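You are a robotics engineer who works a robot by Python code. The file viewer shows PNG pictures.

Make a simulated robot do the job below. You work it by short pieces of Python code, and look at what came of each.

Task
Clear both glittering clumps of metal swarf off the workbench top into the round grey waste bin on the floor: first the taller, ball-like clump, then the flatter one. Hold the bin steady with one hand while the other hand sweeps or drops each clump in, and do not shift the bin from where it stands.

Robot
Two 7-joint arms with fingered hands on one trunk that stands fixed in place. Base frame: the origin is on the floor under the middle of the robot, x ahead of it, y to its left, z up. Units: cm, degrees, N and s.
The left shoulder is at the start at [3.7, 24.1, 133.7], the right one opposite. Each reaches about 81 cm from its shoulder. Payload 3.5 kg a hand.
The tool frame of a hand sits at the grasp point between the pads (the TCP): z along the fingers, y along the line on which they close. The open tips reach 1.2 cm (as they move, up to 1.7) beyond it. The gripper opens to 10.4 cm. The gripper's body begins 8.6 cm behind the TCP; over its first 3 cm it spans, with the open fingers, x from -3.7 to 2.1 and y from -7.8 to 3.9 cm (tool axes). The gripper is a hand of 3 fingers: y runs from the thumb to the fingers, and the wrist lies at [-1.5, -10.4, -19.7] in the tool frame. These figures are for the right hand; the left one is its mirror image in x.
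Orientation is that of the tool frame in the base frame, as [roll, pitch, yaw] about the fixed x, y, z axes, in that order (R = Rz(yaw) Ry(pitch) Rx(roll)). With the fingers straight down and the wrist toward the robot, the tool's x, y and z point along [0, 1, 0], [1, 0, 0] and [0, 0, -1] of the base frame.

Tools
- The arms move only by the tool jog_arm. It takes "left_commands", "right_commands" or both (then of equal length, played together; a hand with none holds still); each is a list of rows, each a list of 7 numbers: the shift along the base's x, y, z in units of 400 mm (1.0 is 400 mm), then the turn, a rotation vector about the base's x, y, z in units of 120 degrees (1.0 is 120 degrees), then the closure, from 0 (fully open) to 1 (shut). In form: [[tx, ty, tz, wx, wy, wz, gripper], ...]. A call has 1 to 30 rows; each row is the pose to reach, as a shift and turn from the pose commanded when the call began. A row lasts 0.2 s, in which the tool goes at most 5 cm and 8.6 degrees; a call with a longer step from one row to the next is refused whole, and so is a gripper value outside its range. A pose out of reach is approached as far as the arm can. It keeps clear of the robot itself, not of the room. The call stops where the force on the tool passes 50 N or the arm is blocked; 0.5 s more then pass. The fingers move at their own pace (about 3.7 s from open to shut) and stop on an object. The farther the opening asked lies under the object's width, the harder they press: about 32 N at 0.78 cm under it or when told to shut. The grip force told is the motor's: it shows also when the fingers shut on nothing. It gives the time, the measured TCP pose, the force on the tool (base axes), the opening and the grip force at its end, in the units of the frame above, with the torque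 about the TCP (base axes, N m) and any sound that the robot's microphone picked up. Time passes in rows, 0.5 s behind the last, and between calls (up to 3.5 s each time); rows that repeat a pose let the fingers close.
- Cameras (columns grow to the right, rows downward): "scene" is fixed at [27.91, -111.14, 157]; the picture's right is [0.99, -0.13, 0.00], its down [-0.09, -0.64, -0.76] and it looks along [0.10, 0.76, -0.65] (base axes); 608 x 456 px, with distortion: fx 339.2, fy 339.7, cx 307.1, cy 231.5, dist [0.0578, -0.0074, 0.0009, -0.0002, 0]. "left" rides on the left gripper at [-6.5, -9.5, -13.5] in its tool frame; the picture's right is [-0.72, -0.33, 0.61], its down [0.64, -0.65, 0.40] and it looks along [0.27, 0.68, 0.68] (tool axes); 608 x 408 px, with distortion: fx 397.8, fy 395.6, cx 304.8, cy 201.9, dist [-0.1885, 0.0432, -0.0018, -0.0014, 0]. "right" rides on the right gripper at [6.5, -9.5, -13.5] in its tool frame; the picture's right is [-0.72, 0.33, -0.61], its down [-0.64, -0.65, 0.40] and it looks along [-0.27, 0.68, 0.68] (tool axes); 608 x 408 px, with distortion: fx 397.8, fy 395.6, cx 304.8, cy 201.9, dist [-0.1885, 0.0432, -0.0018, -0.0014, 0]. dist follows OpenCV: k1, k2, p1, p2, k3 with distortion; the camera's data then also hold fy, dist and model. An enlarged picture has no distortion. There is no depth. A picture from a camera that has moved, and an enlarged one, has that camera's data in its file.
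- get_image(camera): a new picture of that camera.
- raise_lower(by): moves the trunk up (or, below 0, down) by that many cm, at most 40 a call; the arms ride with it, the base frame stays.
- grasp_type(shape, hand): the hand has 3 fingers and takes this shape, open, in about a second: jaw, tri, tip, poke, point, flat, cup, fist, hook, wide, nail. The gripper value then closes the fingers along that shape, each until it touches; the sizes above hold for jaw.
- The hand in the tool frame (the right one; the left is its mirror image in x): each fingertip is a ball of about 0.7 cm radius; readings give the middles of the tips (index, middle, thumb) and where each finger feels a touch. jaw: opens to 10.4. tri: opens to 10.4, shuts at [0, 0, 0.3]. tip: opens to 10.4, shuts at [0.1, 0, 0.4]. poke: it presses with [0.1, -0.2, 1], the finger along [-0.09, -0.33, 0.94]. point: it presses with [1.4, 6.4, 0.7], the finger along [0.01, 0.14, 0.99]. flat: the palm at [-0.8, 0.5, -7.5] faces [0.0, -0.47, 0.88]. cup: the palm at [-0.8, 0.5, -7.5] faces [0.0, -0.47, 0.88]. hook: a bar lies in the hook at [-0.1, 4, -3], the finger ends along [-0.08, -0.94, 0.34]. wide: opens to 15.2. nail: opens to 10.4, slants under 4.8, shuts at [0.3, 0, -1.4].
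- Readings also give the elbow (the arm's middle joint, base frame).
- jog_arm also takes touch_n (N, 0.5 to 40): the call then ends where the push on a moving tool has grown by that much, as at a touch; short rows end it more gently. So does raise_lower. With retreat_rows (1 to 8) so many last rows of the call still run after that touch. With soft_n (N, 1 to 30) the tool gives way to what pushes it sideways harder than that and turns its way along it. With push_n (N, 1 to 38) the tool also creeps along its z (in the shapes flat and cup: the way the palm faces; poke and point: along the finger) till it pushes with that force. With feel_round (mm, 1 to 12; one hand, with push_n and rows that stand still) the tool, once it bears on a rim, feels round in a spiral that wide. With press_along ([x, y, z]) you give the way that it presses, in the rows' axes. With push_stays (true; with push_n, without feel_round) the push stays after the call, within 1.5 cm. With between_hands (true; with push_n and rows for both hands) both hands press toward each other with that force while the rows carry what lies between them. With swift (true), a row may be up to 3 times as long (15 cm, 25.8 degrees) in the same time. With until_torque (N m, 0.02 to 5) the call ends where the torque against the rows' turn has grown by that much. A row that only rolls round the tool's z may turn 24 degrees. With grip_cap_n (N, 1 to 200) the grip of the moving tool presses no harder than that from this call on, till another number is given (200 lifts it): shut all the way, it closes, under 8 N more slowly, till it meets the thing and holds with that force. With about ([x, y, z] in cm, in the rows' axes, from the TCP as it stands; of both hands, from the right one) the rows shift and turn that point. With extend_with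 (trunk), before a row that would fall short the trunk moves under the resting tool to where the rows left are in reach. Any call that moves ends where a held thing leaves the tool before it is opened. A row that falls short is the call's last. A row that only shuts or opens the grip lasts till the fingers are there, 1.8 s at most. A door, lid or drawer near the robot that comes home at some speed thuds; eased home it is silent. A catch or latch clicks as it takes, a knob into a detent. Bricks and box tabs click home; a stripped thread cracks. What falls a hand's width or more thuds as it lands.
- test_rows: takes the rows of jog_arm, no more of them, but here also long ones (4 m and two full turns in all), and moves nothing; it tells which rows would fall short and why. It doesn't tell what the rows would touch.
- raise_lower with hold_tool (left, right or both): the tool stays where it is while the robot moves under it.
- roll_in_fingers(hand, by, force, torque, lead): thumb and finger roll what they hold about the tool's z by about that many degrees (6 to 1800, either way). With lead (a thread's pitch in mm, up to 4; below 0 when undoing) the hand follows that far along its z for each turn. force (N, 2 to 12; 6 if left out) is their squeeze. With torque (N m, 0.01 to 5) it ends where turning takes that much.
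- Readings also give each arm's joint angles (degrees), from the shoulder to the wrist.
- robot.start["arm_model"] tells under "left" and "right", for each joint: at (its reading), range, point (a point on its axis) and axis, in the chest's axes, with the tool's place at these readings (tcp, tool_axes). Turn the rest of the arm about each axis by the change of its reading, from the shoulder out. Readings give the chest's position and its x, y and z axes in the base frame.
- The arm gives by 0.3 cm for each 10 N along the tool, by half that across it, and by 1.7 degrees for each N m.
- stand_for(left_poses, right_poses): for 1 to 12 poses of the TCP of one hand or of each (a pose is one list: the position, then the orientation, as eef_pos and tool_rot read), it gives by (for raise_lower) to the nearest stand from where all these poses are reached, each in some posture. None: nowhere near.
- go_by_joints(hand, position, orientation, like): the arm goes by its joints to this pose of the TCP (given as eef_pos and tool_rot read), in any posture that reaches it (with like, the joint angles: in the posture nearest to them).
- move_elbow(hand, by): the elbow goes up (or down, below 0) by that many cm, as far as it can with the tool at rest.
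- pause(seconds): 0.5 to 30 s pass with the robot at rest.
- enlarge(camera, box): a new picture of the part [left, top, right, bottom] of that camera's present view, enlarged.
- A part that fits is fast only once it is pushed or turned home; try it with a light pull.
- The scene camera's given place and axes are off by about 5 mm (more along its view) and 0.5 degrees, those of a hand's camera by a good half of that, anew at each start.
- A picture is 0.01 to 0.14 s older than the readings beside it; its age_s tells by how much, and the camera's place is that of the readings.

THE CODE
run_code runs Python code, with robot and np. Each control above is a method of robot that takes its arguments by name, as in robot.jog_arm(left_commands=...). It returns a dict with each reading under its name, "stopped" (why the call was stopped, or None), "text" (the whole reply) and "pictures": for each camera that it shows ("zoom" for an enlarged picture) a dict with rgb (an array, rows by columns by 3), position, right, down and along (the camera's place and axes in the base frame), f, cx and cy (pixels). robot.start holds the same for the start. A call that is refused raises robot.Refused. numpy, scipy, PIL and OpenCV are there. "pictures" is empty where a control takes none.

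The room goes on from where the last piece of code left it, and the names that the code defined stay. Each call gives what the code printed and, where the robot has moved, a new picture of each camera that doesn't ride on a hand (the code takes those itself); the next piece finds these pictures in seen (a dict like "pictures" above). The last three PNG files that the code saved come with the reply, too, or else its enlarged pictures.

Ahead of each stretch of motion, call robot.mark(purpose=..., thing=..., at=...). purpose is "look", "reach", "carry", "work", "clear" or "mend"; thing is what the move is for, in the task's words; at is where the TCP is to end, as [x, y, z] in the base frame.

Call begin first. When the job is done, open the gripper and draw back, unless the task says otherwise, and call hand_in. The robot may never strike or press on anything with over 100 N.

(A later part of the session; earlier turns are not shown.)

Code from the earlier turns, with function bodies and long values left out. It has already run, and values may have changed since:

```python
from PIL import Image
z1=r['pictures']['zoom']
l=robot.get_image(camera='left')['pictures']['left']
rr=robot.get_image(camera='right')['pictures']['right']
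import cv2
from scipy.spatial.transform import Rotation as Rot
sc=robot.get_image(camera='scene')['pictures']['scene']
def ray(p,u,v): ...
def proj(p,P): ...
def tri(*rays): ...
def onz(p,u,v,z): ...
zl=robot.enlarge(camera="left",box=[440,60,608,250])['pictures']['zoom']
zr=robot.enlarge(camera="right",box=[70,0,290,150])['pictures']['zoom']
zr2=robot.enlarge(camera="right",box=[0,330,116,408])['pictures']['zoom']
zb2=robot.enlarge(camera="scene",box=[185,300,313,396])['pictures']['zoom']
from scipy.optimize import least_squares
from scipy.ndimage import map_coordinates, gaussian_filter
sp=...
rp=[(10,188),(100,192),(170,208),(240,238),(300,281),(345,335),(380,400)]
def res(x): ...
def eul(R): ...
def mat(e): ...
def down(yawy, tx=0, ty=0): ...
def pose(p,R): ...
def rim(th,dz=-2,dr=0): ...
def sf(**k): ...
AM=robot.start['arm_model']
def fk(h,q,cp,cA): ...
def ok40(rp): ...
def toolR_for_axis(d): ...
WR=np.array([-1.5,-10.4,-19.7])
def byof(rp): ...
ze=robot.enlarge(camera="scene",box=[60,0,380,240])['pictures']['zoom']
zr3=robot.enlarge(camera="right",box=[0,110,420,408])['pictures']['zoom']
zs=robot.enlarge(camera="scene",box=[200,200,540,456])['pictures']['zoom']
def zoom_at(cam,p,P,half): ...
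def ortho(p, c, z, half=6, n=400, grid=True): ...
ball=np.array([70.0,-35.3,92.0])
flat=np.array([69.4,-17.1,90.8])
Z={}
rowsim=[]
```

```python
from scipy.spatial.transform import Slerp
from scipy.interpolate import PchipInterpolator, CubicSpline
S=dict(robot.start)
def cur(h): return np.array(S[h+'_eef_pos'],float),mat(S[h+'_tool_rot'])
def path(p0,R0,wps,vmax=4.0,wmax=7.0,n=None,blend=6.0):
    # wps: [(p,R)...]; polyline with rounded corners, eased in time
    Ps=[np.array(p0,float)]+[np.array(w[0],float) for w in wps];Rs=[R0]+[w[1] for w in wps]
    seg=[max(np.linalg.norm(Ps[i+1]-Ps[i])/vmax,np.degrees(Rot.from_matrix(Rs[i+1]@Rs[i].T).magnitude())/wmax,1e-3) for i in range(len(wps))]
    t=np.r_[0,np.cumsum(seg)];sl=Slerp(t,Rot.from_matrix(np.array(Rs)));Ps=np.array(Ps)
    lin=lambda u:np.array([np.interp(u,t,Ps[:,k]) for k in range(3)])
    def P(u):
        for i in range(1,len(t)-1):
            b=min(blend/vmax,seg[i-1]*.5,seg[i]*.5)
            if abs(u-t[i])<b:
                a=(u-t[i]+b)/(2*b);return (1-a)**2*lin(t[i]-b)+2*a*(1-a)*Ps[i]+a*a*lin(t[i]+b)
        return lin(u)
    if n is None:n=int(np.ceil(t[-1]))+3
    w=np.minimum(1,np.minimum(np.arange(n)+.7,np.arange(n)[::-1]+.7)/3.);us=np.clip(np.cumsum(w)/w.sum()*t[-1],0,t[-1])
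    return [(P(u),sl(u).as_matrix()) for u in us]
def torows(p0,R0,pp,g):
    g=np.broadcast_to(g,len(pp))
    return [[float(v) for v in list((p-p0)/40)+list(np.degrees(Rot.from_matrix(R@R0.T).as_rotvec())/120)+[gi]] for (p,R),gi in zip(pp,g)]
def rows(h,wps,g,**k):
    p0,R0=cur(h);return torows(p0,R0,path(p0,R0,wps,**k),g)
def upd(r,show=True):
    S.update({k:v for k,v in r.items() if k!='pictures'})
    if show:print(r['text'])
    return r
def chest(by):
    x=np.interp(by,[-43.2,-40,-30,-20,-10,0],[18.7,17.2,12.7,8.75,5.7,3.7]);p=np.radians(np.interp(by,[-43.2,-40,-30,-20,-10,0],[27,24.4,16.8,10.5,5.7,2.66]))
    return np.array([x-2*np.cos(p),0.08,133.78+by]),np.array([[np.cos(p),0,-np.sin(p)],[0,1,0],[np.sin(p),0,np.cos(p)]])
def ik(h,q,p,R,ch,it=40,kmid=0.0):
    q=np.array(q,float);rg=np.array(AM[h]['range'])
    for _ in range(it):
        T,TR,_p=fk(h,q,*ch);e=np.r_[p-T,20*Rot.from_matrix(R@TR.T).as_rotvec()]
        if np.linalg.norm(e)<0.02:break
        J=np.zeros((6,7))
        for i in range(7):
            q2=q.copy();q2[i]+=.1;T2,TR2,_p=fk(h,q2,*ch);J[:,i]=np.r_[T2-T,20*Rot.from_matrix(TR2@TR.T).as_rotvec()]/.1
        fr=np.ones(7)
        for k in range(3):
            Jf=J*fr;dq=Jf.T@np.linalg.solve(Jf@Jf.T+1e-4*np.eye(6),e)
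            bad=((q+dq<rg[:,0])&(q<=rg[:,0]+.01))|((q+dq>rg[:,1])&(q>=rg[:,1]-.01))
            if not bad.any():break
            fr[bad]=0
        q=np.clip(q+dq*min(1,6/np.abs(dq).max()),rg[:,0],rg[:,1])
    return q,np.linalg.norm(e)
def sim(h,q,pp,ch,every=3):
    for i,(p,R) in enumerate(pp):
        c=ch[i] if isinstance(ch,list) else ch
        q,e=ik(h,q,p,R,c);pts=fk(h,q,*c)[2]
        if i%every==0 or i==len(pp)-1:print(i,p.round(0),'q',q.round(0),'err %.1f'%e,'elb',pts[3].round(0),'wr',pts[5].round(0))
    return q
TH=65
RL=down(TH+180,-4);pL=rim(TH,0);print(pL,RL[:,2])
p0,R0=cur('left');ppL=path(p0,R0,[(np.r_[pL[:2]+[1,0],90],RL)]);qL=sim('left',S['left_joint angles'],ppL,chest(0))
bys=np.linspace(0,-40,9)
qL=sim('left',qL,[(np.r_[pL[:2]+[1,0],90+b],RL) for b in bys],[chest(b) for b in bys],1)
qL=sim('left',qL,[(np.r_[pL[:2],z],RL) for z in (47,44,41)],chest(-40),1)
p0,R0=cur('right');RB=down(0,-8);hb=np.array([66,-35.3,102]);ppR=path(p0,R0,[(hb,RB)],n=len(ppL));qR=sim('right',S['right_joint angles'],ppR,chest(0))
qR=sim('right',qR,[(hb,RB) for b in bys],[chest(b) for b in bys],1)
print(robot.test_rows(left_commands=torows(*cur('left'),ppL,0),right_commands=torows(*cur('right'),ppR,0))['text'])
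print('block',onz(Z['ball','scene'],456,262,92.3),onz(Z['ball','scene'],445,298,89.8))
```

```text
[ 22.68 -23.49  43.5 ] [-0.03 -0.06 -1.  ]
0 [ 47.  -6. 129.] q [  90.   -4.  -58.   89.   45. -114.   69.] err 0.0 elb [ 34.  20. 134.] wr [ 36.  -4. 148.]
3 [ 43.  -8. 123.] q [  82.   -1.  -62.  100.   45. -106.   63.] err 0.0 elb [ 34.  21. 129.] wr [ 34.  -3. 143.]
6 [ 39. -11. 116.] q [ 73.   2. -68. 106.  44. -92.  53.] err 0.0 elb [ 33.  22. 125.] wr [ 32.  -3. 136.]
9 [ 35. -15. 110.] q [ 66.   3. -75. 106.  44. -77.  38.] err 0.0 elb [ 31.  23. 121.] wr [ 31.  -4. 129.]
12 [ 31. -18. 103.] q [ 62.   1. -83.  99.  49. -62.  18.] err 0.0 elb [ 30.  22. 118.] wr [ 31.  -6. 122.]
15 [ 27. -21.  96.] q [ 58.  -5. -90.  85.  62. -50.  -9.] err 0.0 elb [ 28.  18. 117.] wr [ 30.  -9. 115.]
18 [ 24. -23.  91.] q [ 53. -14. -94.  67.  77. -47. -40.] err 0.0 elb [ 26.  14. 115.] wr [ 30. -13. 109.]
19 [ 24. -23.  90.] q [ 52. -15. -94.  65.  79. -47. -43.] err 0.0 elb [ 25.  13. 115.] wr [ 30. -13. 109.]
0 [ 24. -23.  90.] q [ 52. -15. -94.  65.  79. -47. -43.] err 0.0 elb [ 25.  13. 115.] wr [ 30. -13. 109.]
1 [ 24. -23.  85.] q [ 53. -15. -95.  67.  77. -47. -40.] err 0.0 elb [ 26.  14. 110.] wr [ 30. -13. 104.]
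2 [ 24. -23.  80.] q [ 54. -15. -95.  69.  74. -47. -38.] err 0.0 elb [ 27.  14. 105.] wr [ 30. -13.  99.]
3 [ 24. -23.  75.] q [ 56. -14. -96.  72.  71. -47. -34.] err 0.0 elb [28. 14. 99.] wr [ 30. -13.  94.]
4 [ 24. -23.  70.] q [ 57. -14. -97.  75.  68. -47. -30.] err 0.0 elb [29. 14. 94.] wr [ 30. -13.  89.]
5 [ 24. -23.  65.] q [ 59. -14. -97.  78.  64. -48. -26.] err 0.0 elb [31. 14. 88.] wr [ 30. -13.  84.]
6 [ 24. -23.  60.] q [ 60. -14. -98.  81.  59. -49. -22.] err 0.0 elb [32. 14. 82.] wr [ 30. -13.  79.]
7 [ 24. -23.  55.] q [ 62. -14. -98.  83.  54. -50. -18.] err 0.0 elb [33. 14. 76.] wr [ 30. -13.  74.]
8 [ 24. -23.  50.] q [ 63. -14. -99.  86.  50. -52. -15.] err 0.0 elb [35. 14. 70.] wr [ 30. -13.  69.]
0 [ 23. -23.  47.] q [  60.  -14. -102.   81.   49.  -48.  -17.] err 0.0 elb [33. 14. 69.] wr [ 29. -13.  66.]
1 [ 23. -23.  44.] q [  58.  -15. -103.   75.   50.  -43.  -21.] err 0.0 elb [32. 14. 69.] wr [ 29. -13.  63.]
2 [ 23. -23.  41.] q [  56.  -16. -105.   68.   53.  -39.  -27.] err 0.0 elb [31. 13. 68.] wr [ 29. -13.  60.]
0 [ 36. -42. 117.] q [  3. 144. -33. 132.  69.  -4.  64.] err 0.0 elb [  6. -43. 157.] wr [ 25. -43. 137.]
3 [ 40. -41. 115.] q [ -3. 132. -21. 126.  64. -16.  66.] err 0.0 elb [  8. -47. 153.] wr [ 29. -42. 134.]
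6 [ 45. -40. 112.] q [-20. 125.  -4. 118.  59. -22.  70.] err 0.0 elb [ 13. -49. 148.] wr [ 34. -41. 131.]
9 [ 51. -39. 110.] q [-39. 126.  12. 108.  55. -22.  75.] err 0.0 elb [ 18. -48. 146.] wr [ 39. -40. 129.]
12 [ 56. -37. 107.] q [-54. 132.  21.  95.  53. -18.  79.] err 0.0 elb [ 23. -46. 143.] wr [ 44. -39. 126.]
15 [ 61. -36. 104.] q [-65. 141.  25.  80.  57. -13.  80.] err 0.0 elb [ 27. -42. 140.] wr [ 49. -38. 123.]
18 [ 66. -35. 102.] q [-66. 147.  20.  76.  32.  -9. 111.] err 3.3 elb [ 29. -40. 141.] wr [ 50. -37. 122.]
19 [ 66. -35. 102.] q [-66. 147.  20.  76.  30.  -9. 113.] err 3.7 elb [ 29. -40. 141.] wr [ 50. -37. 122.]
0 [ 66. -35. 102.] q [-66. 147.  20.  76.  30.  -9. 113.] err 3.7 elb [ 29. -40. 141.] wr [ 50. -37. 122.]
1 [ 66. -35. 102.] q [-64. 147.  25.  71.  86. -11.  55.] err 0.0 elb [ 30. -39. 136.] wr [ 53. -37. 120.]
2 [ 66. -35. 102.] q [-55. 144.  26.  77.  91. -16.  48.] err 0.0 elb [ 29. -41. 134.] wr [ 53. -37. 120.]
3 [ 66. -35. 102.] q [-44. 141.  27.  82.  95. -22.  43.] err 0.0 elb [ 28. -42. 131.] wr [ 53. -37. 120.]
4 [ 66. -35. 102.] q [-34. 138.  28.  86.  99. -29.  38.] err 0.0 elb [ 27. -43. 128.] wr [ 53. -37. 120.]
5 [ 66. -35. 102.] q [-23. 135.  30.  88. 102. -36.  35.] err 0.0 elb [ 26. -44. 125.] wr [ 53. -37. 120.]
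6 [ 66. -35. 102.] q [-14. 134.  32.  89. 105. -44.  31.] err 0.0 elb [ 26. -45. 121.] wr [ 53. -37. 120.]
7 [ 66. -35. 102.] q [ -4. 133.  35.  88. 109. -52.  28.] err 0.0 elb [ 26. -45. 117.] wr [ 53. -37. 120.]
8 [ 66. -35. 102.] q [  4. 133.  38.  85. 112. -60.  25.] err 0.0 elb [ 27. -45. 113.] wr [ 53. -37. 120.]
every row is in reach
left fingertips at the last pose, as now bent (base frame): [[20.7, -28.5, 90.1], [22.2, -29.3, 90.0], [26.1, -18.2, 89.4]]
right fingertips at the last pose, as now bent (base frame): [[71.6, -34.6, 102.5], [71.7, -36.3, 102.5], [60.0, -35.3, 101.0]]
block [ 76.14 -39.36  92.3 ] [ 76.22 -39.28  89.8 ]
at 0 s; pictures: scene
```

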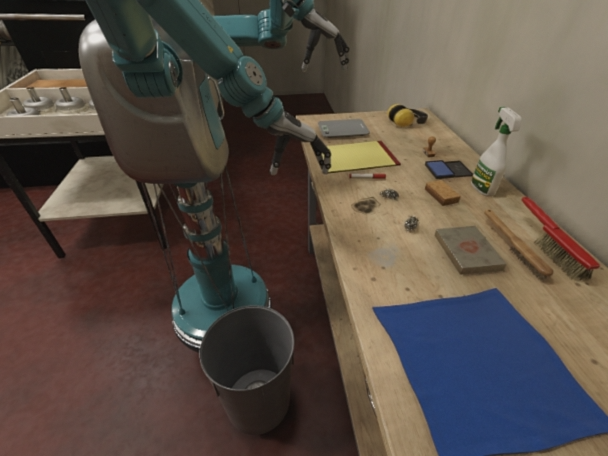

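```python
def route(q):
    ch=chest(-40)
    RB=down(0);RD=down(0,10);RF=down(62)
    drop=np.array([17,-42,52.])
    print('to ball');q=sim('right',q,path(hb,RB,[([70,-35.3,97],RB),([70,-35.3,92],RB)]),ch)
    print('to bin');q=sim('right',q,path([70,-35.3,92],RB,[([70,-35.3,100],RB),([32,-46,98],RB),(drop,RD)]),ch)
    print('to flat');q=sim('right',q,path(drop,RD,[([32,-46,100],down(15)),([69,-17,100],RF),([69,-17,91],RF)]),ch)
    print('to bin');q=sim('right',q,path([69,-17,91],RF,[([69,-17,100],RF),([32,-46,100],down(15)),(drop,RD)]),ch)
route(qR)
print('=========== natural branch')
q0,e=ik('right',[130,30,-110,70,60,-40,30],hb,RB,chest(-40),it=200);print(q0,e)
route(q0)
```

```text
q [ -2. 138.  40.  75. 119. -67.  18.] err 0.0 elb [ 30. -43. 113.] wr [ 56. -37. 121.]
3 [ 70. -35.  95.] q [-10. 138.  38.  76. 117. -58.  20.] err 0.0 elb [ 32. -43. 111.] wr [ 60. -37. 114.]
5 [ 70. -35.  92.] q [-11. 137.  37.  80. 114. -54.  23.] err 0.0 elb [ 32. -43. 111.] wr [ 60. -37. 112.]
to bin
0 [ 70. -35.  93.] q [-10. 137.  37.  79. 115. -55.  22.] err 0.0 elb [ 32. -43. 111.] wr [ 60. -37. 113.]
3 [ 68. -36. 100.] q [ -5. 138.  40.  74. 119. -65.  17.] err 0.0 elb [ 31. -43. 113.] wr [ 57. -37. 119.]
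6 [ 57. -39.  99.] q [ 18. 121.  32.  98. 111. -72.  24.] err 0.0 elb [ 22. -49. 110.] wr [ 47. -40. 119.]
9 [ 46. -42.  99.] q [ 47. 100.  26. 113. 103. -96.  27.] err 0.0 elb [ 17. -53. 100.] wr [ 36. -44. 118.]
12 [ 35. -45.  98.] q [ -41.   80.  132.  119.  108. -115.   24.] err 0.0 elb [ 13. -54.  93.] wr [ 25. -47. 118.]
15 [ 30. -45.  90.] q [ -36.   58.  123.  132.  112. -109.   15.] err 0.0 elb [  4. -51.  87.] wr [ 20. -47. 110.]
18 [ 26. -44.  80.] q [ -25.   35.  105.  144.  103. -106.    1.] err 0.3 elb [ -1. -44.  79.] wr [ 17. -46. 100.]
21 [ 22. -43.  69.] q [  -9.   12.   92.  144.   83. -115.  -25.] err 1.3 elb [  1. -33.  69.] wr [ 14. -47.  89.]
24 [ 19. -43.  58.] q [  -3.  -12.   86.  141.   60. -108.  -55.] err 0.0 elb [  3. -21.  66.] wr [ 12. -44.  79.]
27 [ 17. -42.  52.] q [ -4. -19.  83. 133.  53. -99. -67.] err 0.0 elb [  4. -17.  67.] wr [ 10. -44.  73.]
to flat
0 [ 17. -42.  53.] q [  -4.  -18.   83.  134.   54. -101.  -66.] err 0.0 elb [  4. -17.  67.] wr [ 10. -44.  74.]
3 [ 20. -43.  62.] q [  -3.   -4.   88.  144.   67. -115.  -47.] err 0.0 elb [  3. -25.  66.] wr [ 13. -45.  83.]
6 [ 24. -44.  73.] q [ -13.   22.   95.  144.   94. -115.  -18.] err 0.7 elb [  1. -38.  72.] wr [ 15. -47.  94.]
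9 [ 27. -45.  84.] q [ -18.   48.  107.  137.  111. -115.    2.] err 0.0 elb [  4. -48.  80.] wr [ 18. -48. 104.]
12 [ 31. -46.  95.] q [ -34.   70.  126.  120.  118. -115.    8.] err 0.0 elb [  9. -53.  90.] wr [ 21. -49. 115.]
15 [ 37. -42. 100.] q [ -46.   87.  137.  113.  117. -113.   11.] err 0.0 elb [ 17. -54.  95.] wr [ 28. -47. 120.]
18 [ 46. -35. 100.] q [ -50.  104.  132.  109.  111. -104.   10.] err 0.0 elb [ 26. -53.  97.] wr [ 39. -42. 120.]
21 [ 56. -28. 100.] q [ -52.  123.  127.   95.  104. -100.    2.] err 0.0 elb [ 35. -48.  99.] wr [ 49. -36. 120.]
24 [ 65. -20. 100.] q [-51. 144. 123.  69.  99. -97. -15.] err 0.0 elb [ 42. -40. 101.] wr [ 60. -30. 120.]
27 [ 69. -17.  94.] q [-44. 147.  93.  62. 118. -79. -29.] err 0.0 elb [ 42. -38. 103.] wr [ 65. -27. 114.]
29 [ 69. -17.  91.] q [-46. 144.  92.  67. 117. -75. -28.] err 0.0 elb [ 42. -39. 102.] wr [ 65. -27. 111.]
to bin
0 [ 69. -17.  92.] q [-46. 145.  92.  66. 117. -76. -28.] err 0.0 elb [ 42. -39. 102.] wr [ 65. -27. 112.]
3 [ 67. -18.  99.] q [-36. 147.  90.  59. 122. -83. -28.] err 0.2 elb [ 41. -38. 106.] wr [ 63. -28. 119.]
6 [ 59. -25. 100.] q [-28. 125.  88.  88. 119. -83.  -8.] err 0.0 elb [ 33. -47. 105.] wr [ 53. -34. 120.]
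9 [ 49. -32. 100.] q [-18. 107.  89. 105. 117. -91.   4.] err 0.0 elb [ 25. -52. 101.] wr [ 42. -40. 120.]
12 [ 40. -39. 100.] q [  -8.   92.   95.  112.  116. -108.   11.] err 0.0 elb [ 19. -54.  96.] wr [ 32. -45. 120.]
15 [ 32. -45.  98.] q [ -44.   75.  136.  116.  118. -114.    9.] err 0.0 elb [ 11. -54.  93.] wr [ 23. -49. 118.]
18 [ 28. -45.  88.] q [ -38.   51.  119.  132.  117. -104.   -1.] err 0.0 elb [  1. -49.  86.] wr [ 19. -48. 108.]
21 [ 25. -44.  77.] q [ -30.   28.  101.  144.  103. -101.  -13.] err 0.1 elb [ -4. -41.  79.] wr [ 16. -47.  97.]
24 [ 21. -43.  66.] q [  -8.    4.   89.  144.   77. -115.  -37.] err 0.6 elb [  1. -29.  68.] wr [ 13. -46.  86.]
27 [ 18. -42.  55.] q [  -8.  -15.   82.  137.   58. -101.  -60.] err 0.0 elb [  2. -19.  67.] wr [ 11. -44.  76.]
29 [ 17. -42.  52.] q [ -7. -18.  80. 133.  55. -96. -65.] err 0.0 elb [  2. -17.  68.] wr [ 10. -44.  73.]
=========== natural branch
[ 159.05   56.2  -101.03   85.1    90.78  -78.71   28.85] 0.0018632276715043815
to ball
0 [ 66. -35. 101.] q [ 157.   50. -102.   75.   96.  -84.   24.] err 0.0 elb [ 33. -45. 107.] wr [ 56. -37. 121.]
3 [ 70. -35.  95.] q [ 150.   51. -104.   76.   93.  -75.   25.] err 0.0 elb [ 35. -46. 105.] wr [ 60. -37. 114.]
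5 [ 70. -35.  92.] q [ 148.   53. -105.   80.   91.  -72.   27.] err 0.0 elb [ 35. -46. 104.] wr [ 60. -37. 112.]
to bin
0 [ 70. -35.  93.] q [ 149.   52. -105.   79.   92.  -73.   27.] err 0.0 elb [ 35. -46. 104.] wr [ 60. -37. 113.]
3 [ 68. -36. 100.] q [ 155.   51. -102.   74.   95.  -82.   23.] err 0.0 elb [ 34. -45. 106.] wr [ 57. -37. 119.]
6 [ 57. -39.  99.] q [ 165.   69. -101.   98.   95.  -91.   28.] err 0.0 elb [ 26. -51. 103.] wr [ 47. -40. 119.]
9 [ 46. -42.  99.] q [ 170.   85.  -92.  113.   98. -105.   28.] err 0.0 elb [ 20. -54.  97.] wr [ 36. -44. 118.]
12 [ 35. -45.  98.] q [ 140.  100.  -49.  119.  108. -115.   24.] err 0.0 elb [ 13. -54.  93.] wr [ 25. -47. 118.]
15 [ 30. -45.  90.] q [ 145.  122.  -57.  132.  112. -109.   15.] err 0.0 elb [  4. -51.  87.] wr [ 20. -47. 110.]
18 [ 26. -44.  80.] q [ 150.  146.  -74.  144.  104. -102.   -1.] err 0.3 elb [ -2. -43.  80.] wr [ 17. -46. 100.]
21 [ 22. -43.  69.] q [ 59. 147. -99. 144. 164.  -6. -81.] err 2.8 elb [  3. -43. 112.] wr [ 16. -47.  88.]
24 [ 19. -43.  58.] q [  77.  139. -129.  141.  157.    8.  -96.] err 0.0 elb [ -1. -46. 104.] wr [ 12. -44.  79.]
27 [ 17. -42.  52.] q [  92.  133. -146.  133.  153.   12.  -98.] err 0.0 elb [ -2. -47.  98.] wr [ 10. -44.  73.]
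to flat
0 [ 17. -42.  53.] q [  89.  134. -143.  134.  153.   12.  -98.] err 0.0 elb [ -2. -47.  99.] wr [ 10. -44.  74.]
3 [ 20. -43.  62.] q [  70.  144. -119.  144.  159.    2.  -94.] err 0.0 elb [ -0. -44. 108.] wr [ 13. -45.  83.]
6 [ 24. -44.  73.] q [ 163.  147.  -88.  144.   95. -115.   -7.] err 3.3 elb [  1. -43.  75.] wr [ 19. -47.  96.]
9 [ 27. -45.  84.] q [ 162.  132.  -73.  137.  111. -115.    2.] err 0.0 elb [  4. -48.  80.] wr [ 18. -48. 104.]
12 [ 31. -46.  95.] q [ 146.  110.  -54.  120.  118. -115.    8.] err 0.0 elb [  9. -53.  90.] wr [ 21. -49. 115.]
15 [ 37. -42. 100.] q [ 134.   93.  -43.  113.  117. -113.   11.] err 0.0 elb [ 17. -54.  95.] wr [ 28. -47. 120.]
18 [ 46. -35. 100.] q [ 130.   76.  -48.  109.  111. -104.   10.] err 0.0 elb [ 26. -53.  97.] wr [ 39. -42. 120.]
21 [ 56. -28. 100.] q [ 128.   57.  -53.   95.  104. -100.    2.] err 0.0 elb [ 35. -48.  99.] wr [ 49. -36. 120.]
24 [ 65. -20. 100.] q [129.  36. -57.  69.  99. -97. -15.] err 0.0 elb [ 42. -40. 101.] wr [ 60. -30. 120.]
27 [ 69. -17.  94.] q [123.  30. -59.  62.  97. -91. -25.] err 0.0 elb [ 44. -37.  99.] wr [ 65. -27. 114.]
29 [ 69. -17.  91.] q [119.  32. -60.  67.  97. -88. -24.] err 0.0 elb [ 44. -38.  97.] wr [ 65. -27. 111.]
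to bin
0 [ 69. -17.  92.] q [120.  31. -59.  66.  97. -89. -24.] err 0.0 elb [ 44. -38.  97.] wr [ 65. -27. 112.]
3 [ 67. -18.  99.] q [130.  29. -58.  58.  98. -97. -23.] err 0.0 elb [ 43. -36. 102.] wr [ 64. -28. 119.]
6 [ 59. -25. 100.] q [128.  50. -54.  88. 102. -99.  -3.] err 0.0 elb [ 37. -46.  99.] wr [ 53. -34. 120.]
9 [ 49. -32. 100.] q [ 128.   69.  -49.  105.  109. -103.    9.] err 0.0 elb [ 29. -51.  98.] wr [ 42. -40. 120.]
12 [ 40. -39. 100.] q [ 132.   88.  -44.  112.  115. -109.   12.] err 0.0 elb [ 20. -54.  96.] wr [ 32. -45. 120.]
15 [ 32. -45.  98.] q [ 135.  106.  -43.  116.  118. -114.    8.] err 0.0 elb [ 11. -54.  93.] wr [ 23. -49. 118.]
18 [ 28. -45.  88.] q [ 141.  129.  -60.  132.  117. -104.   -1.] err 0.0 elb [  1. -49.  86.] wr [ 19. -48. 108.]
21 [ 25. -44.  77.] q [ 165.  147.  -81.  144.  101. -115.   -7.] err 0.7 elb [  2. -43.  75.] wr [ 17. -47.  98.]
24 [ 21. -43.  66.] q [  64.  147. -108.  144.  164.   -5.  -93.] err 0.9 elb [  1. -43. 111.] wr [ 14. -46.  86.]
27 [ 18. -42.  55.] q [  84.  136. -138.  137.  156.   10.  -99.] err 0.0 elb [ -1. -46. 101.] wr [ 11. -44.  76.]
29 [ 17. -42.  52.] q [  92.  134. -146.  133.  154.   12. -100.] err 0.0 elb [ -2. -47.  98.] wr [ 10. -44.  73.]
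at 0 s; pictures: none, as the robot has not moved
```

```python
for yw in (45,62):
    print('######',yw)
    RB=down(yw);hb=np.array([60,-38,104.])
    p0,R0=cur('right');ppR=path(p0,R0,[(hb,RB)],n=len(ppL));qR=sim('right',S['right_joint angles'],ppR,chest(0),5)
    print(robot.test_rows(right_commands=torows(*cur('right'),ppR,0))['text'])
    q=sim('right',qR,[(hb,RB) for b in bys],[chest(b) for b in bys],2)
    ch=chest(-40);RD=down(62);RF=down(62);drop=np.array([18,-42,50.])
    print('to ball');q=sim('right',q,path(hb,RB,[([70,-35.3,98],RB),([70,-35.3,92],RB)]),ch)
    print('to bin');q=sim('right',q,path([70,-35.3,92],RB,[([70,-35.3,98],RB),([33,-48,98],RD),([26,-50,72],RD),(drop,RD)]),ch)
    print('to flat');q=sim('right',q,path(drop,RD,[([26,-50,72],RD),([33,-48,98],RD),([69,-17,98],RF),([69,-17,91],RF)]),ch)
```

```text
-18. 145. -23. 118.  67.   9.  62.] err 0.0 elb [ 15. -42. 155.] wr [ 32. -44. 133.]
10 [ 49. -40. 110.] q [-39. 147. -12.  98.  52.  21.  73.] err 0.0 elb [ 22. -41. 151.] wr [ 40. -46. 130.]
15 [ 56. -39. 106.] q [-60. 147.   2.  70.  32.  34.  86.] err 0.0 elb [ 28. -40. 143.] wr [ 49. -46. 126.]
19 [ 60. -38. 104.] q [-66. 147.  10.  62.  25.  35.  86.] err 2.2 elb [ 29. -40. 140.] wr [ 51. -45. 125.]
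every row is in reach
right fingertips at the last pose, as now bent (base frame): [[63.5, -33.4, 103.7], [64.8, -34.6, 103.6], [55.7, -42.1, 103.9]]
0 [ 60. -38. 104.] q [-66. 147.  10.  62.  25.  35.  86.] err 2.2 elb [ 29. -40. 140.] wr [ 51. -45. 125.]
2 [ 60. -38. 104.] q [-52. 147.   8.  61.  16.  48.  98.] err 0.0 elb [ 29. -40. 135.] wr [ 54. -46. 124.]
4 [ 60. -38. 104.] q [-30. 147.   3.  68.  10.  53. 106.] err 0.0 elb [ 27. -40. 131.] wr [ 54. -46. 124.]
6 [ 60. -38. 104.] q [ -9. 147.   2.  69.   3.  64. 115.] err 0.0 elb [ 26. -40. 125.] wr [ 54. -46. 124.]
8 [ 60. -38. 104.] q [  7. 147.   7.  62.  -4.  79. 125.] err 0.0 elb [ 27. -40. 116.] wr [ 54. -46. 124.]
to ball
0 [ 61. -38. 104.] q [  6. 147.   8.  61.  -4.  78. 125.] err 0.0 elb [ 28. -40. 116.] wr [ 54. -46. 123.]
3 [ 68. -36.  99.] q [-11. 147.  23.  49. -11.  76. 127.] err 0.0 elb [ 34. -39. 112.] wr [ 61. -44. 119.]
6 [ 70. -35.  93.] q [-18. 144.  27.  55. -15.  67. 127.] err 0.0 elb [ 36. -41. 110.] wr [ 64. -44. 112.]
7 [ 70. -35.  92.] q [-18. 144.  26.  56. -15.  65. 127.] err 0.0 elb [ 36. -41. 110.] wr [ 64. -44. 112.]
to bin
0 [ 70. -35.  93.] q [-18. 144.  27.  55. -15.  67. 127.] err 0.0 elb [ 36. -41. 110.] wr [ 64. -44. 113.]
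3 [ 66. -37.  98.] q [ -9. 142.  25.  57. -16.  74. 128.] err 0.0 elb [ 33. -42. 112.] wr [ 60. -45. 118.]
6 [ 55. -40.  98.] q [ 16. 127.  15.  79. -25.  77. 128.] err 0.0 elb [ 23. -48. 111.] wr [ 50. -50. 118.]
9 [ 44. -44.  98.] q [ 48. 115.  -1.  91. -34.  90. 130.] err 0.0 elb [ 15. -51. 106.] wr [ 40. -54. 118.]
12 [ 34. -48.  97.] q [ 82. 118. -28.  96. -34. 103. 123.] err 0.0 elb [  8. -51. 102.] wr [ 31. -57. 117.]
15 [ 30. -49.  87.] q [ 99. 128. -57. 108. -38.  95. 110.] err 0.0 elb [  2. -49.  99.] wr [ 27. -59. 107.]
18 [ 27. -50.  76.] q [105. 135. -82. 114. -47.  84.  96.] err 0.0 elb [ -2. -47.  96.] wr [ 24. -60.  96.]
21 [ 24. -48.  66.] q [ 109.  139. -104.  118.  -56.   72.   85.] err 0.0 elb [ -4. -46.  94.] wr [ 20. -58.  86.]
24 [ 20. -44.  56.] q [ 114.  141. -127.  118.  -66.   58.   77.] err 0.0 elb [ -5. -45.  91.] wr [ 17. -54.  75.]
27 [ 18. -42.  50.] q [ 120.  141. -141.  114.  -71.   52.   72.] err 0.0 elb [ -5. -44.  89.] wr [ 14. -52.  70.]
to flat
0 [ 18. -42.  51.] q [ 119.  141. -139.  115.  -70.   53.   73.] err 0.0 elb [ -5. -44.  89.] wr [ 15. -52.  71.]
3 [ 21. -45.  59.] q [ 112.  140. -119.  119.  -62.   62.   80.] err 0.0 elb [ -4. -45.  93.] wr [ 18. -55.  79.]
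6 [ 25. -49.  70.] q [107. 137. -96. 117. -52.  76.  88.] err 0.0 elb [ -3. -47.  95.] wr [ 22. -59.  89.]
9 [ 28. -49.  81.] q [102. 133. -73. 113. -43.  88. 101.] err 0.0 elb [ -1. -48.  98.] wr [ 25. -59. 100.]
12 [ 31. -48.  92.] q [ 94. 124. -46. 103. -35.  99. 115.] err 0.0 elb [  4. -50. 100.] wr [ 28. -58. 112.]
15 [ 37. -45.  98.] q [ 75. 114. -18.  98. -35. 100. 130.] err 0.0 elb [ 10. -52. 102.] wr [ 33. -54. 118.]
18 [ 46. -37.  98.] q [ 39. 117.  10.  99. -31.  83. 134.] err 0.0 elb [ 16. -51. 107.] wr [ 42. -47. 118.]
21 [ 55. -29.  98.] q [ 12. 132.  25.  91. -22.  70. 132.] err 0.0 elb [ 24. -46. 113.] wr [ 51. -39. 118.]
24 [ 63. -22.  98.] q [ -8. 147.  37.  73. -17.  67. 133.] err 0.0 elb [ 33. -39. 114.] wr [ 60. -32. 118.]
27 [ 69. -17.  94.] q [-43. 147.  92.  62. -61.  79. 151.] err 0.0 elb [ 42. -38. 103.] wr [ 65. -27. 114.]
29 [ 69. -17.  91.] q [-46. 144.  91.  67. -62.  75. 152.] err 0.0 elb [ 42. -39. 102.] wr [ 65. -27. 111.]
###### 62
0 [ 36. -42. 117.] q [  2. 145. -33. 132.  69.  -2.  63.] err 0.0 elb [  6. -42. 158.] wr [ 25. -43. 137.]
5 [ 42. -41. 114.] q [-20. 147. -24. 116.  63.  14.  63.] err 0.0 elb [ 16. -41. 155.] wr [ 32. -45. 133.]
10 [ 49. -40. 110.] q [-41. 147. -13.  93.  46.  29.  72.] err 0.0 elb [ 23. -41. 150.] wr [ 41. -47. 130.]
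15 [ 56. -39. 106.] q [-66. 147.   5.  58.  27.  49.  80.] err 0.0 elb [ 28. -40. 140.] wr [ 51. -48. 126.]
19 [ 60. -38. 104.] q [-66. 147.  10.  60.  23.  44.  74.] err 4.0 elb [ 29. -40. 140.] wr [ 52. -46. 125.]
right hand would fall short: row 20 (row 20: the arm is stretched; short by 0.3 cm and 0.0 degrees; the last pose is in reach with the trunk moved by -5.0 cm; with extend_with the robot looks for a place from which the rows are in reach)
right fingertips at the last pose, as now bent (base frame): [[62.0, -32.5, 103.7], [63.6, -33.3, 103.6], [57.1, -43.2, 103.9]]
0 [ 60. -38. 104.] q [-66. 147.  10.  60.  23.  44.  74.] err 4.0 elb [ 29. -40. 140.] wr [ 52. -46. 125.]
2 [ 60. -38. 104.] q [-62. 147.  16.  43.  11.  67.  88.] err 0.0 elb [ 31. -40. 131.] wr [ 56. -48. 124.]
4 [ 60. -38. 104.] q [-39. 145.  11.  54.   6.  70.  95.] err 0.0 elb [ 30. -41. 128.] wr [ 56. -48. 124.]
6 [ 60. -38. 104.] q [-18. 146.   8.  56.   4.  79. 101.] err 0.0 elb [ 29. -40. 122.] wr [ 56. -48. 124.]
8 [ 60. -38. 104.] q [ -2. 147.  12.  48.  -0.  93. 110.] err 0.0 elb [ 31. -40. 115.] wr [ 56. -48. 124.]
to ball
0 [ 61. -38. 104.] q [ -4. 147.  13.  47.  -1.  93. 110.] err 0.0 elb [ 32. -40. 114.] wr [ 57. -48. 123.]
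3 [ 68. -36.  99.] q [-31. 147.  64.  25. -37.  99. 117.] err 0.0 elb [ 40. -38. 107.] wr [ 64. -46. 119.]
6 [ 70. -35.  93.] q [-44. 141.  91.  35. -59.  94. 122.] err 0.0 elb [ 41. -41. 102.] wr [ 66. -45. 112.]
7 [ 70. -35.  92.] q [-45. 140.  91.  37. -58.  93. 122.] err 0.0 elb [ 41. -41. 102.] wr [ 66. -45. 112.]
to bin
0 [ 70. -35.  93.] q [-44. 142.  91.  34. -59.  94. 122.] err 0.0 elb [ 41. -40. 102.] wr [ 66. -45. 113.]
3 [ 66. -37.  98.] q [-37. 136.  91.  42. -58.  99. 127.] err 0.0 elb [ 38. -43. 104.] wr [ 62. -47. 118.]
6 [ 55. -40.  98.] q [-32. 113.  93.  74. -57. 101. 138.] err 0.0 elb [ 29. -51. 101.] wr [ 52. -50. 118.]
9 [ 44. -44.  98.] q [-25.  96.  96.  89. -54. 110. 144.] err 0.0 elb [ 22. -54.  97.] wr [ 41. -54. 118.]
12 [ 34. -48.  97.] q [-66.  78. 140.  96. -46. 115. 139.] err 0.2 elb [ 13. -54.  95.] wr [ 31. -57. 116.]
15 [ 30. -49.  87.] q [-62.  58. 117. 108. -45. 104. 120.] err 0.0 elb [  4. -51.  93.] wr [ 27. -59. 107.]
18 [ 27. -50.  76.] q [-57.  47.  94. 114. -54.  94. 104.] err 0.0 elb [ -1. -48.  90.] wr [ 24. -60.  96.]
21 [ 24. -48.  66.] q [-54.  38.  74. 118. -65.  84.  93.] err 0.0 elb [ -4. -45.  88.] wr [ 20. -58.  86.]
24 [ 20. -44.  56.] q [-50.  30.  55. 118. -77.  74.  83.] err 0.0 elb [ -6. -41.  85.] wr [ 17. -54.  75.]
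27 [ 18. -42.  50.] q [-47.  26.  44. 114. -83.  69.  77.] err 0.0 elb [ -7. -39.  83.] wr [ 14. -52.  70.]
to flat
0 [ 18. -42.  51.] q [-48.  27.  46. 115. -82.  70.  78.] err 0.0 elb [ -7. -39.  83.] wr [ 15. -52.  71.]
3 [ 21. -45.  59.] q [-52.  32.  61. 119. -73.  77.  86.] err 0.0 elb [ -6. -42.  86.] wr [ 18. -55.  79.]
6 [ 25. -49.  70.] q [-56.  41.  82. 117. -61.  88.  96.] err 0.0 elb [ -3. -46.  89.] wr [ 22. -59.  89.]
9 [ 28. -49.  81.] q [-59.  50. 103. 113. -50.  97. 110.] err 0.0 elb [  0. -49.  92.] wr [ 25. -59. 100.]
12 [ 31. -48.  92.] q [-65.  65. 127. 103. -43. 109. 127.] err 0.0 elb [  6. -52.  95.] wr [ 28. -58. 112.]
15 [ 37. -45.  98.] q [-66.  86. 144.  98. -48. 115. 148.] err 0.0 elb [ 17. -54.  95.] wr [ 33. -54. 118.]
18 [ 46. -37.  98.] q [-65. 105. 143.  99. -58. 109. 160.] err 0.0 elb [ 26. -53.  95.] wr [ 42. -47. 118.]
21 [ 55. -29.  98.] q [-62. 123. 136.  91. -70. 105. 164.] err 0.0 elb [ 35. -48.  96.] wr [ 51. -39. 118.]
24 [ 63. -22.  98.] q [-57. 142. 130.  74. -81. 100. 161.] err 0.0 elb [ 42. -41.  98.] wr [ 60. -32. 118.]
27 [ 69. -17.  94.] q [-41. 147.  87.  62. -57.  77. 150.] err 0.0 elb [ 42. -38. 104.] wr [ 65. -27. 114.]
29 [ 69. -17.  91.] q [-43. 145.  86.  67. -59.  73. 151.] err 0.0 elb [ 42. -39. 103.] wr [ 65. -27. 111.]
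at 0 s; pictures: scene
```

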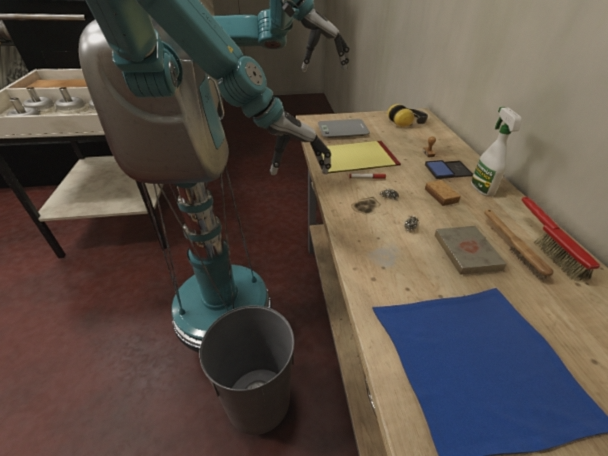

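```python
RB=down(40);hb=np.array([60,-38,103.])
ppL=path(*cur('left'),[(np.r_[pL[:2]+[.5,0],90],RL)])
ppR=path(*cur('right'),[(hb,RB)],n=len(ppL))
n=len(ppL)
cl=torows(*cur('left'),ppL,np.linspace(0.05,.4,n));cr=torows(*cur('right'),ppR,np.linspace(0.03,.18,n))
t=robot.test_rows(left_commands=cl,right_commands=cr)['text'];print(t)
if t.startswith('every row'):
    robot.mark(purpose='reach',thing='round grey waste bin',at=[float(v) for v in ppL[-1][0]])
    upd(robot.jog_arm(left_commands=cl,right_commands=cr))
    l1=robot.get_image(camera='left')['pictures']['left'];r1=robot.get_image(camera='right')['pictures']['right']
    Image.fromarray(l1['rgb']).save('l.png');Image.fromarray(r1['rgb']).save('r.png')
```

```text
right hand would fall short: row 18, 19, 20 (row 18: joint 1, 2 at its end (1 is at the shoulder); short by 0.8 cm and 1.0 degrees; another posture of the arm reaches the last pose; with extend_with the robot looks for a place from which the rows are in reach)
left fingertips at the last pose, as now bent (base frame): [[20.2, -28.5, 90.1], [21.7, -29.3, 90.0], [25.6, -18.2, 89.4]]
right fingertips at the last pose, as now bent (base frame): [[63.9, -33.8, 102.7], [65.1, -35.0, 102.6], [55.3, -41.7, 102.9]]
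at 0 s; pictures: scene
```

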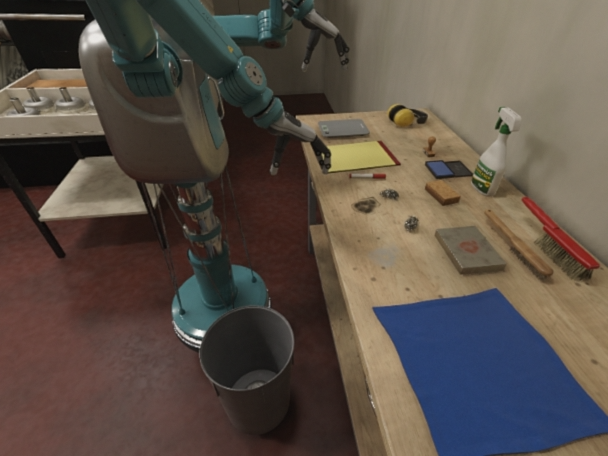

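```python
hb=np.array([54.5,-39,104.])
ppR=path(*cur('right'),[(hb,RB)],n=len(ppL))
cr=torows(*cur('right'),ppR,np.linspace(0.03,.18,n))
t=robot.test_rows(left_commands=cl,right_commands=cr)['text'];print(t)
if t.startswith('every row'):
    robot.mark(purpose='reach',thing='round grey waste bin',at=[float(v) for v in ppL[-1][0]])
    upd(robot.jog_arm(left_commands=cl,right_commands=cr))
    l1=robot.get_image(camera='left')['pictures']['left'];r1=robot.get_image(camera='right')['pictures']['right']
    Image.fromarray(l1['rgb']).save('l.png');Image.fromarray(r1['rgb']).save('r.png')
```

```text
every row is in reach
left fingertips at the last pose, as now bent (base frame): [[20.2, -28.5, 90.1], [21.7, -29.3, 90.0], [25.6, -18.2, 89.4]]
right fingertips at the last pose, as now bent (base frame): [[58.4, -34.8, 103.7], [59.6, -36.0, 103.6], [49.8, -42.7, 103.9]]
time_s: 4.5
left_eef_pos: [23.19, -23.46, 90.08]
left_tool_rot: [176.0, -0.1, -25.1]
left_ft_force: [-0.2, -0.2, 0.2]
left_torque: [0.05, 0.0, 0.01]
left_width: 6.08
left_finger_force: 0.1
left_shape: jaw
left_fingertips: [[-0.61, 3.74, 0.4], [1.07, 3.84, 0.43], [0.05, -3.76, 0.25]]
left_joint angles: [50.7, -14.6, -92.1, 66.5, 75.2, -48.8, -41.8]
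left_elbow: [24.94, 13.71, 114.36]
right_eef_pos: [54.3, -38.95, 104.1]
right_tool_rot: [-179.7, -0.1, 130.1]
right_ft_force: [0.4, 0.2, 0.2]
right_torque: [0.0, 0.03, -0.02]
right_width: 8.33
right_finger_force: 0.1
right_shape: jaw
right_fingertips: [[0.57, 4.98, 0.44], [-1.15, 5.03, 0.47], [-0.05, -5.11, 0.29]]
right_joint angles: [-60.7, 141.5, 7.7, 72.5, 23.3, 31.4, 86.4]
right_elbow: [26.37, -42.6, 141.51]
left joints allow a turn about the tool's z of: [10.0, -50.0]
right joints allow a turn about the tool's z of: [100.0, -10.0]
trunk travel left (down, up): [-43.2, 32.2]
chest position: [1.66, -0.02, 133.73]
chest axes: [[0.9989, 0.0, -0.0467], [0.0, 1.0, 0.0], [0.0467, 0.0, 0.9989]]
at 5 s; pictures: scene, l.png, r.png
```

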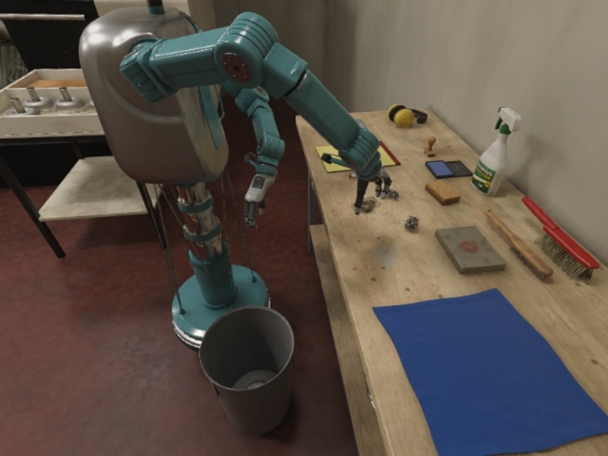

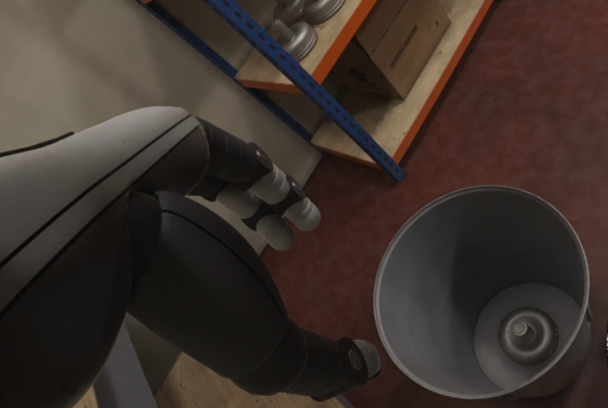

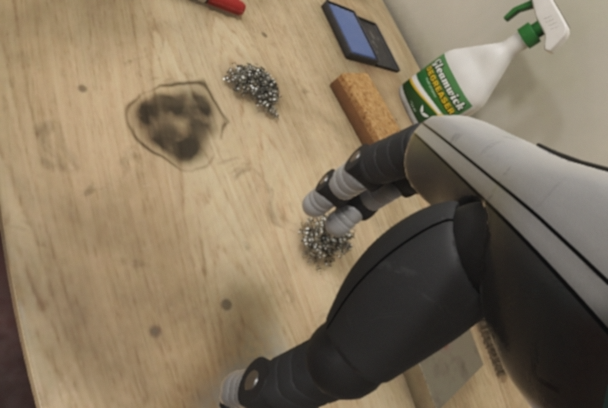

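```python
zl1=robot.enlarge(camera='left',box=[270,175,608,408])['pictures']['zoom']
def rim_edges(p,x,angs,w=1.5,dbg=None):
    g=gaussian_filter(p['rgb'].astype(float)[...,1],0.7);out=[]
    for a in np.radians(angs):
        rs=x[3]+np.linspace(-w,w,121);P=np.stack([x[0]+rs*np.cos(a),x[1]+rs*np.sin(a),np.full(len(rs),x[2])],1);uv=proj(p,P)
        if uv.min()<2 or uv[:,0].max()>g.shape[1]-3 or uv[:,1].max()>g.shape[0]-3:continue
        v=map_coordinates(g,[uv[:,1],uv[:,0]],order=1);d=np.gradient(gaussian_filter(v,2));i=np.argmin(d);out.append(uv[i])
    return np.array(out)
x0=[15.4,-38.6,43.2,17.1]
el=rim_edges(zl1,x0,np.arange(0,360,6))
im=zl1['rgb'].copy()
for u,v in el:cv2.circle(im,(int(round(u)),int(round(v))),1,(255,0,0),-1)
Image.fromarray(im).resize((1216,im.shape[0]*2)).save('zl1.png')
def fitrim(sets,x0=x0):
    def res(x):
        return [np.hypot(*(onz(p,u,v,x[2])[:2]-x[:2]))-x[3] for p,pts in sets for u,v in pts]
    f=least_squares(res,x0,loss='soft_l1',f_scale=.1);return f.x,np.round(f.fun,2)
print(fitrim([(zl1,el),(zb2,sp),(zr2,rp)]))
for z in (42,43,44,45,46):
    P=np.array([onz(zl1,u,v,z) for u,v in el]);g=least_squares(lambda x:np.hypot(P[:,0]-x[0],P[:,1]-x[1])-x[2],[15,-39,17],loss='soft_l1',f_scale=.1);print(z,g.x,np.median(np.abs(g.fun)))
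Z['ball','r1']=zoom_at('right',r1,ball,60);Z['flat','r1']=zoom_at('right',r1,flat,60)
Image.fromarray(np.hstack([ortho(Z['ball','r1'],ball,92),ortho(Z['flat','r1'],flat,90.8)])).save('o.png')
zr1=robot.enlarge(camera='right',box=[100,50,300,184])['pictures']['zoom'];Image.fromarray(zr1['rgb']).save('zr1.png')
```

```text
(array([ 14.96, -38.89,  44.2 ,  17.3 ]), array([-0.03, -0.03, -0.07, -0.06, -0.05, -0.06, -0.05, -0.05, -0.06,
       -0.08, -0.06, -0.03, -0.02, -0.01, -0.  , -0.  ,  0.01, -0.  ,
        0.02,  0.07,  0.06,  0.07,  0.07,  0.1 ,  0.08,  0.1 ,  0.11,
        0.11,  0.12,  0.15,  0.14,  0.16,  0.16,  0.15,  0.12,  0.1 ,
       -0.51, -0.51, -0.5 , -0.53, -0.55, -0.56, -0.53,  0.07,  0.09,
        0.12,  0.08,  0.13,  0.08,  0.09,  0.06,  0.05,  0.02,  0.02,
        0.02, -0.01,  0.01, -0.02, -0.03, -0.04, -0.52, -0.66, -0.74,
       -1.04, -0.91, -0.79, -0.58, -0.5 , -0.26, -0.2 , -0.03,  0.23,
        0.01,  0.3 ,  0.4 ,  0.45,  0.1 , -0.3 ,  0.22,  0.21,  0.13,
        0.04, -0.04, -0.15, -0.14]))
42 [ 14.64 -39.95  17.98] 0.02765237849497204
43 [ 14.76 -39.48  17.69] 0.027619614702500073
44 [ 14.87 -39.    17.39] 0.027586837800736674
45 [ 14.99 -38.53  17.1 ] 0.02755401454594697
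46 [ 15.1  -38.06  16.8 ] 0.0275211108600395
at 5 s; pictures: zl1.png, o.png, zr1.png
```

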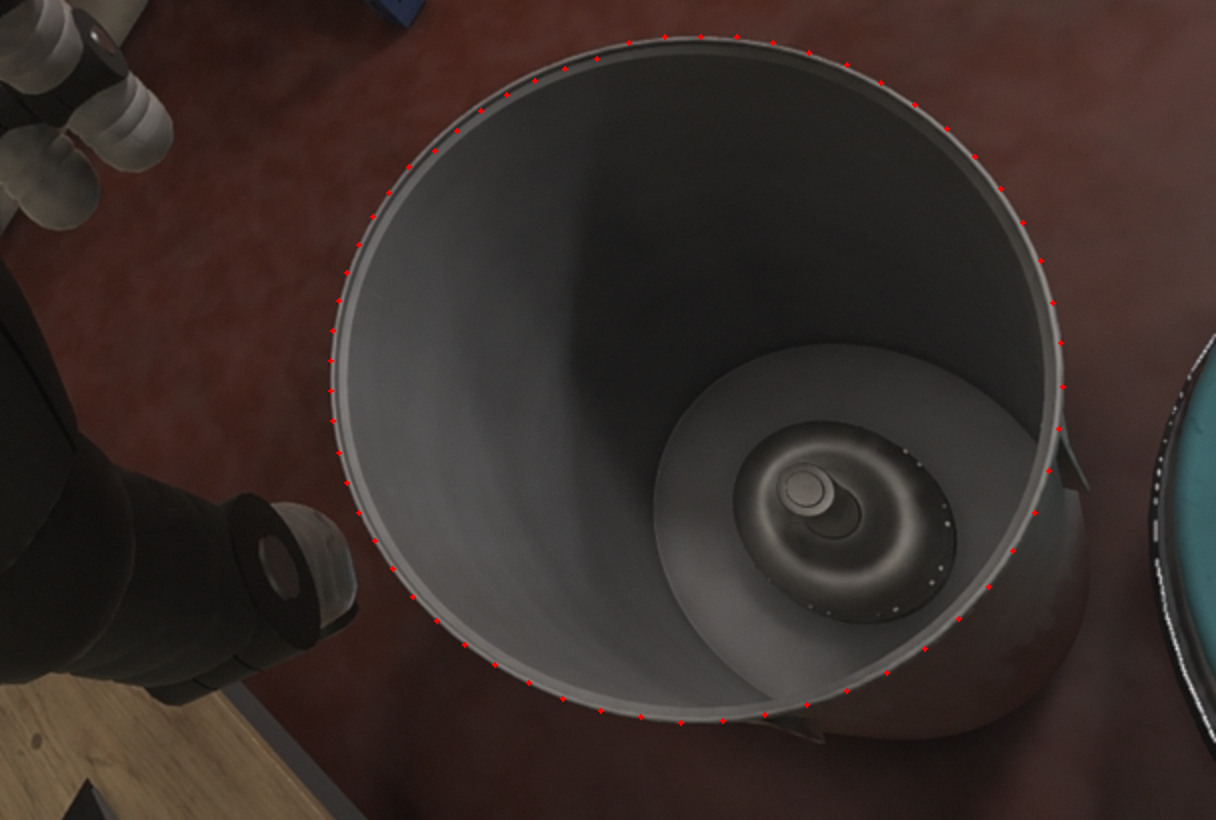

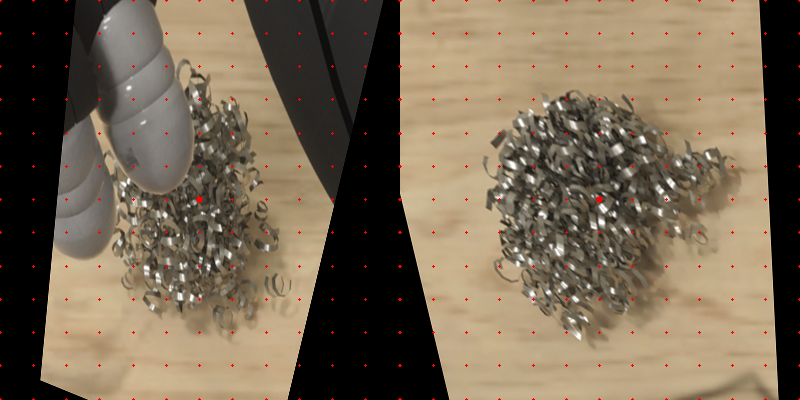

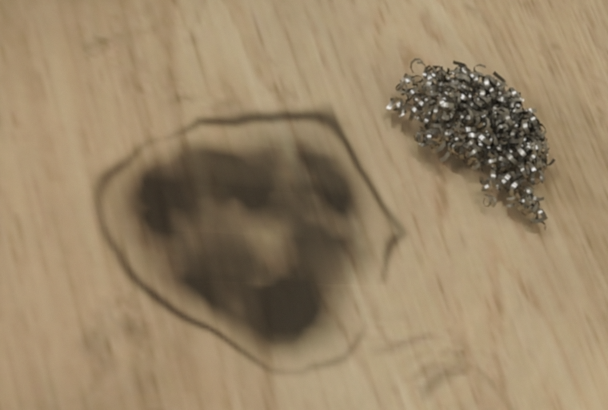

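```python
robot.mark(purpose='reach',thing='round grey waste bin',at=[23.2,-23.5,50.0])
r=upd(robot.raise_lower(by=-27,hold_tool='right'))
l2=robot.get_image(camera='left')['pictures']['left'];Image.fromarray(l2['rgb']).save('l.png')
```

```text
time_s: 9.1
left_eef_pos: [23.1, -23.58, 63.12]
left_tool_rot: [176.0, -0.1, -25.0]
left_ft_force: [0.4, -0.4, 0.0]
left_torque: [-0.04, -0.01, 0.0]
left_width: 6.19
left_finger_force: 0.1
left_shape: jaw
left_fingertips: [[-0.61, 3.74, 0.4], [1.07, 3.84, 0.43], [0.03, -3.92, 0.27]]
left_joint angles: [45.0, -13.4, -82.9, 80.0, 49.5, -61.0, -34.0]
left_elbow: [26.2, 14.13, 81.31]
right_eef_pos: [54.31, -39.1, 104.14]
right_tool_rot: [-179.8, 0.0, 130.1]
right_ft_force: [0.3, 0.5, -0.5]
right_torque: [0.02, -0.01, -0.01]
right_width: 8.33
right_finger_force: 0.2
right_shape: jaw
right_fingertips: [[0.57, 4.98, 0.44], [-1.15, 5.03, 0.47], [-0.05, -5.11, 0.29]]
right_joint angles: [0.5, 146.8, -8.7, 87.0, 4.4, 52.7, 114.1]
right_elbow: [20.6, -41.12, 129.53]
trunk travel left (down, up): [-16.2, 59.2]
chest position: [9.58, 0.01, 106.79]
chest axes: [[0.9644, 0.0, -0.2645], [0.0, 1.0, 0.0], [0.2645, 0.0, 0.9644]]
at 9 s; pictures: scene, l.png
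```

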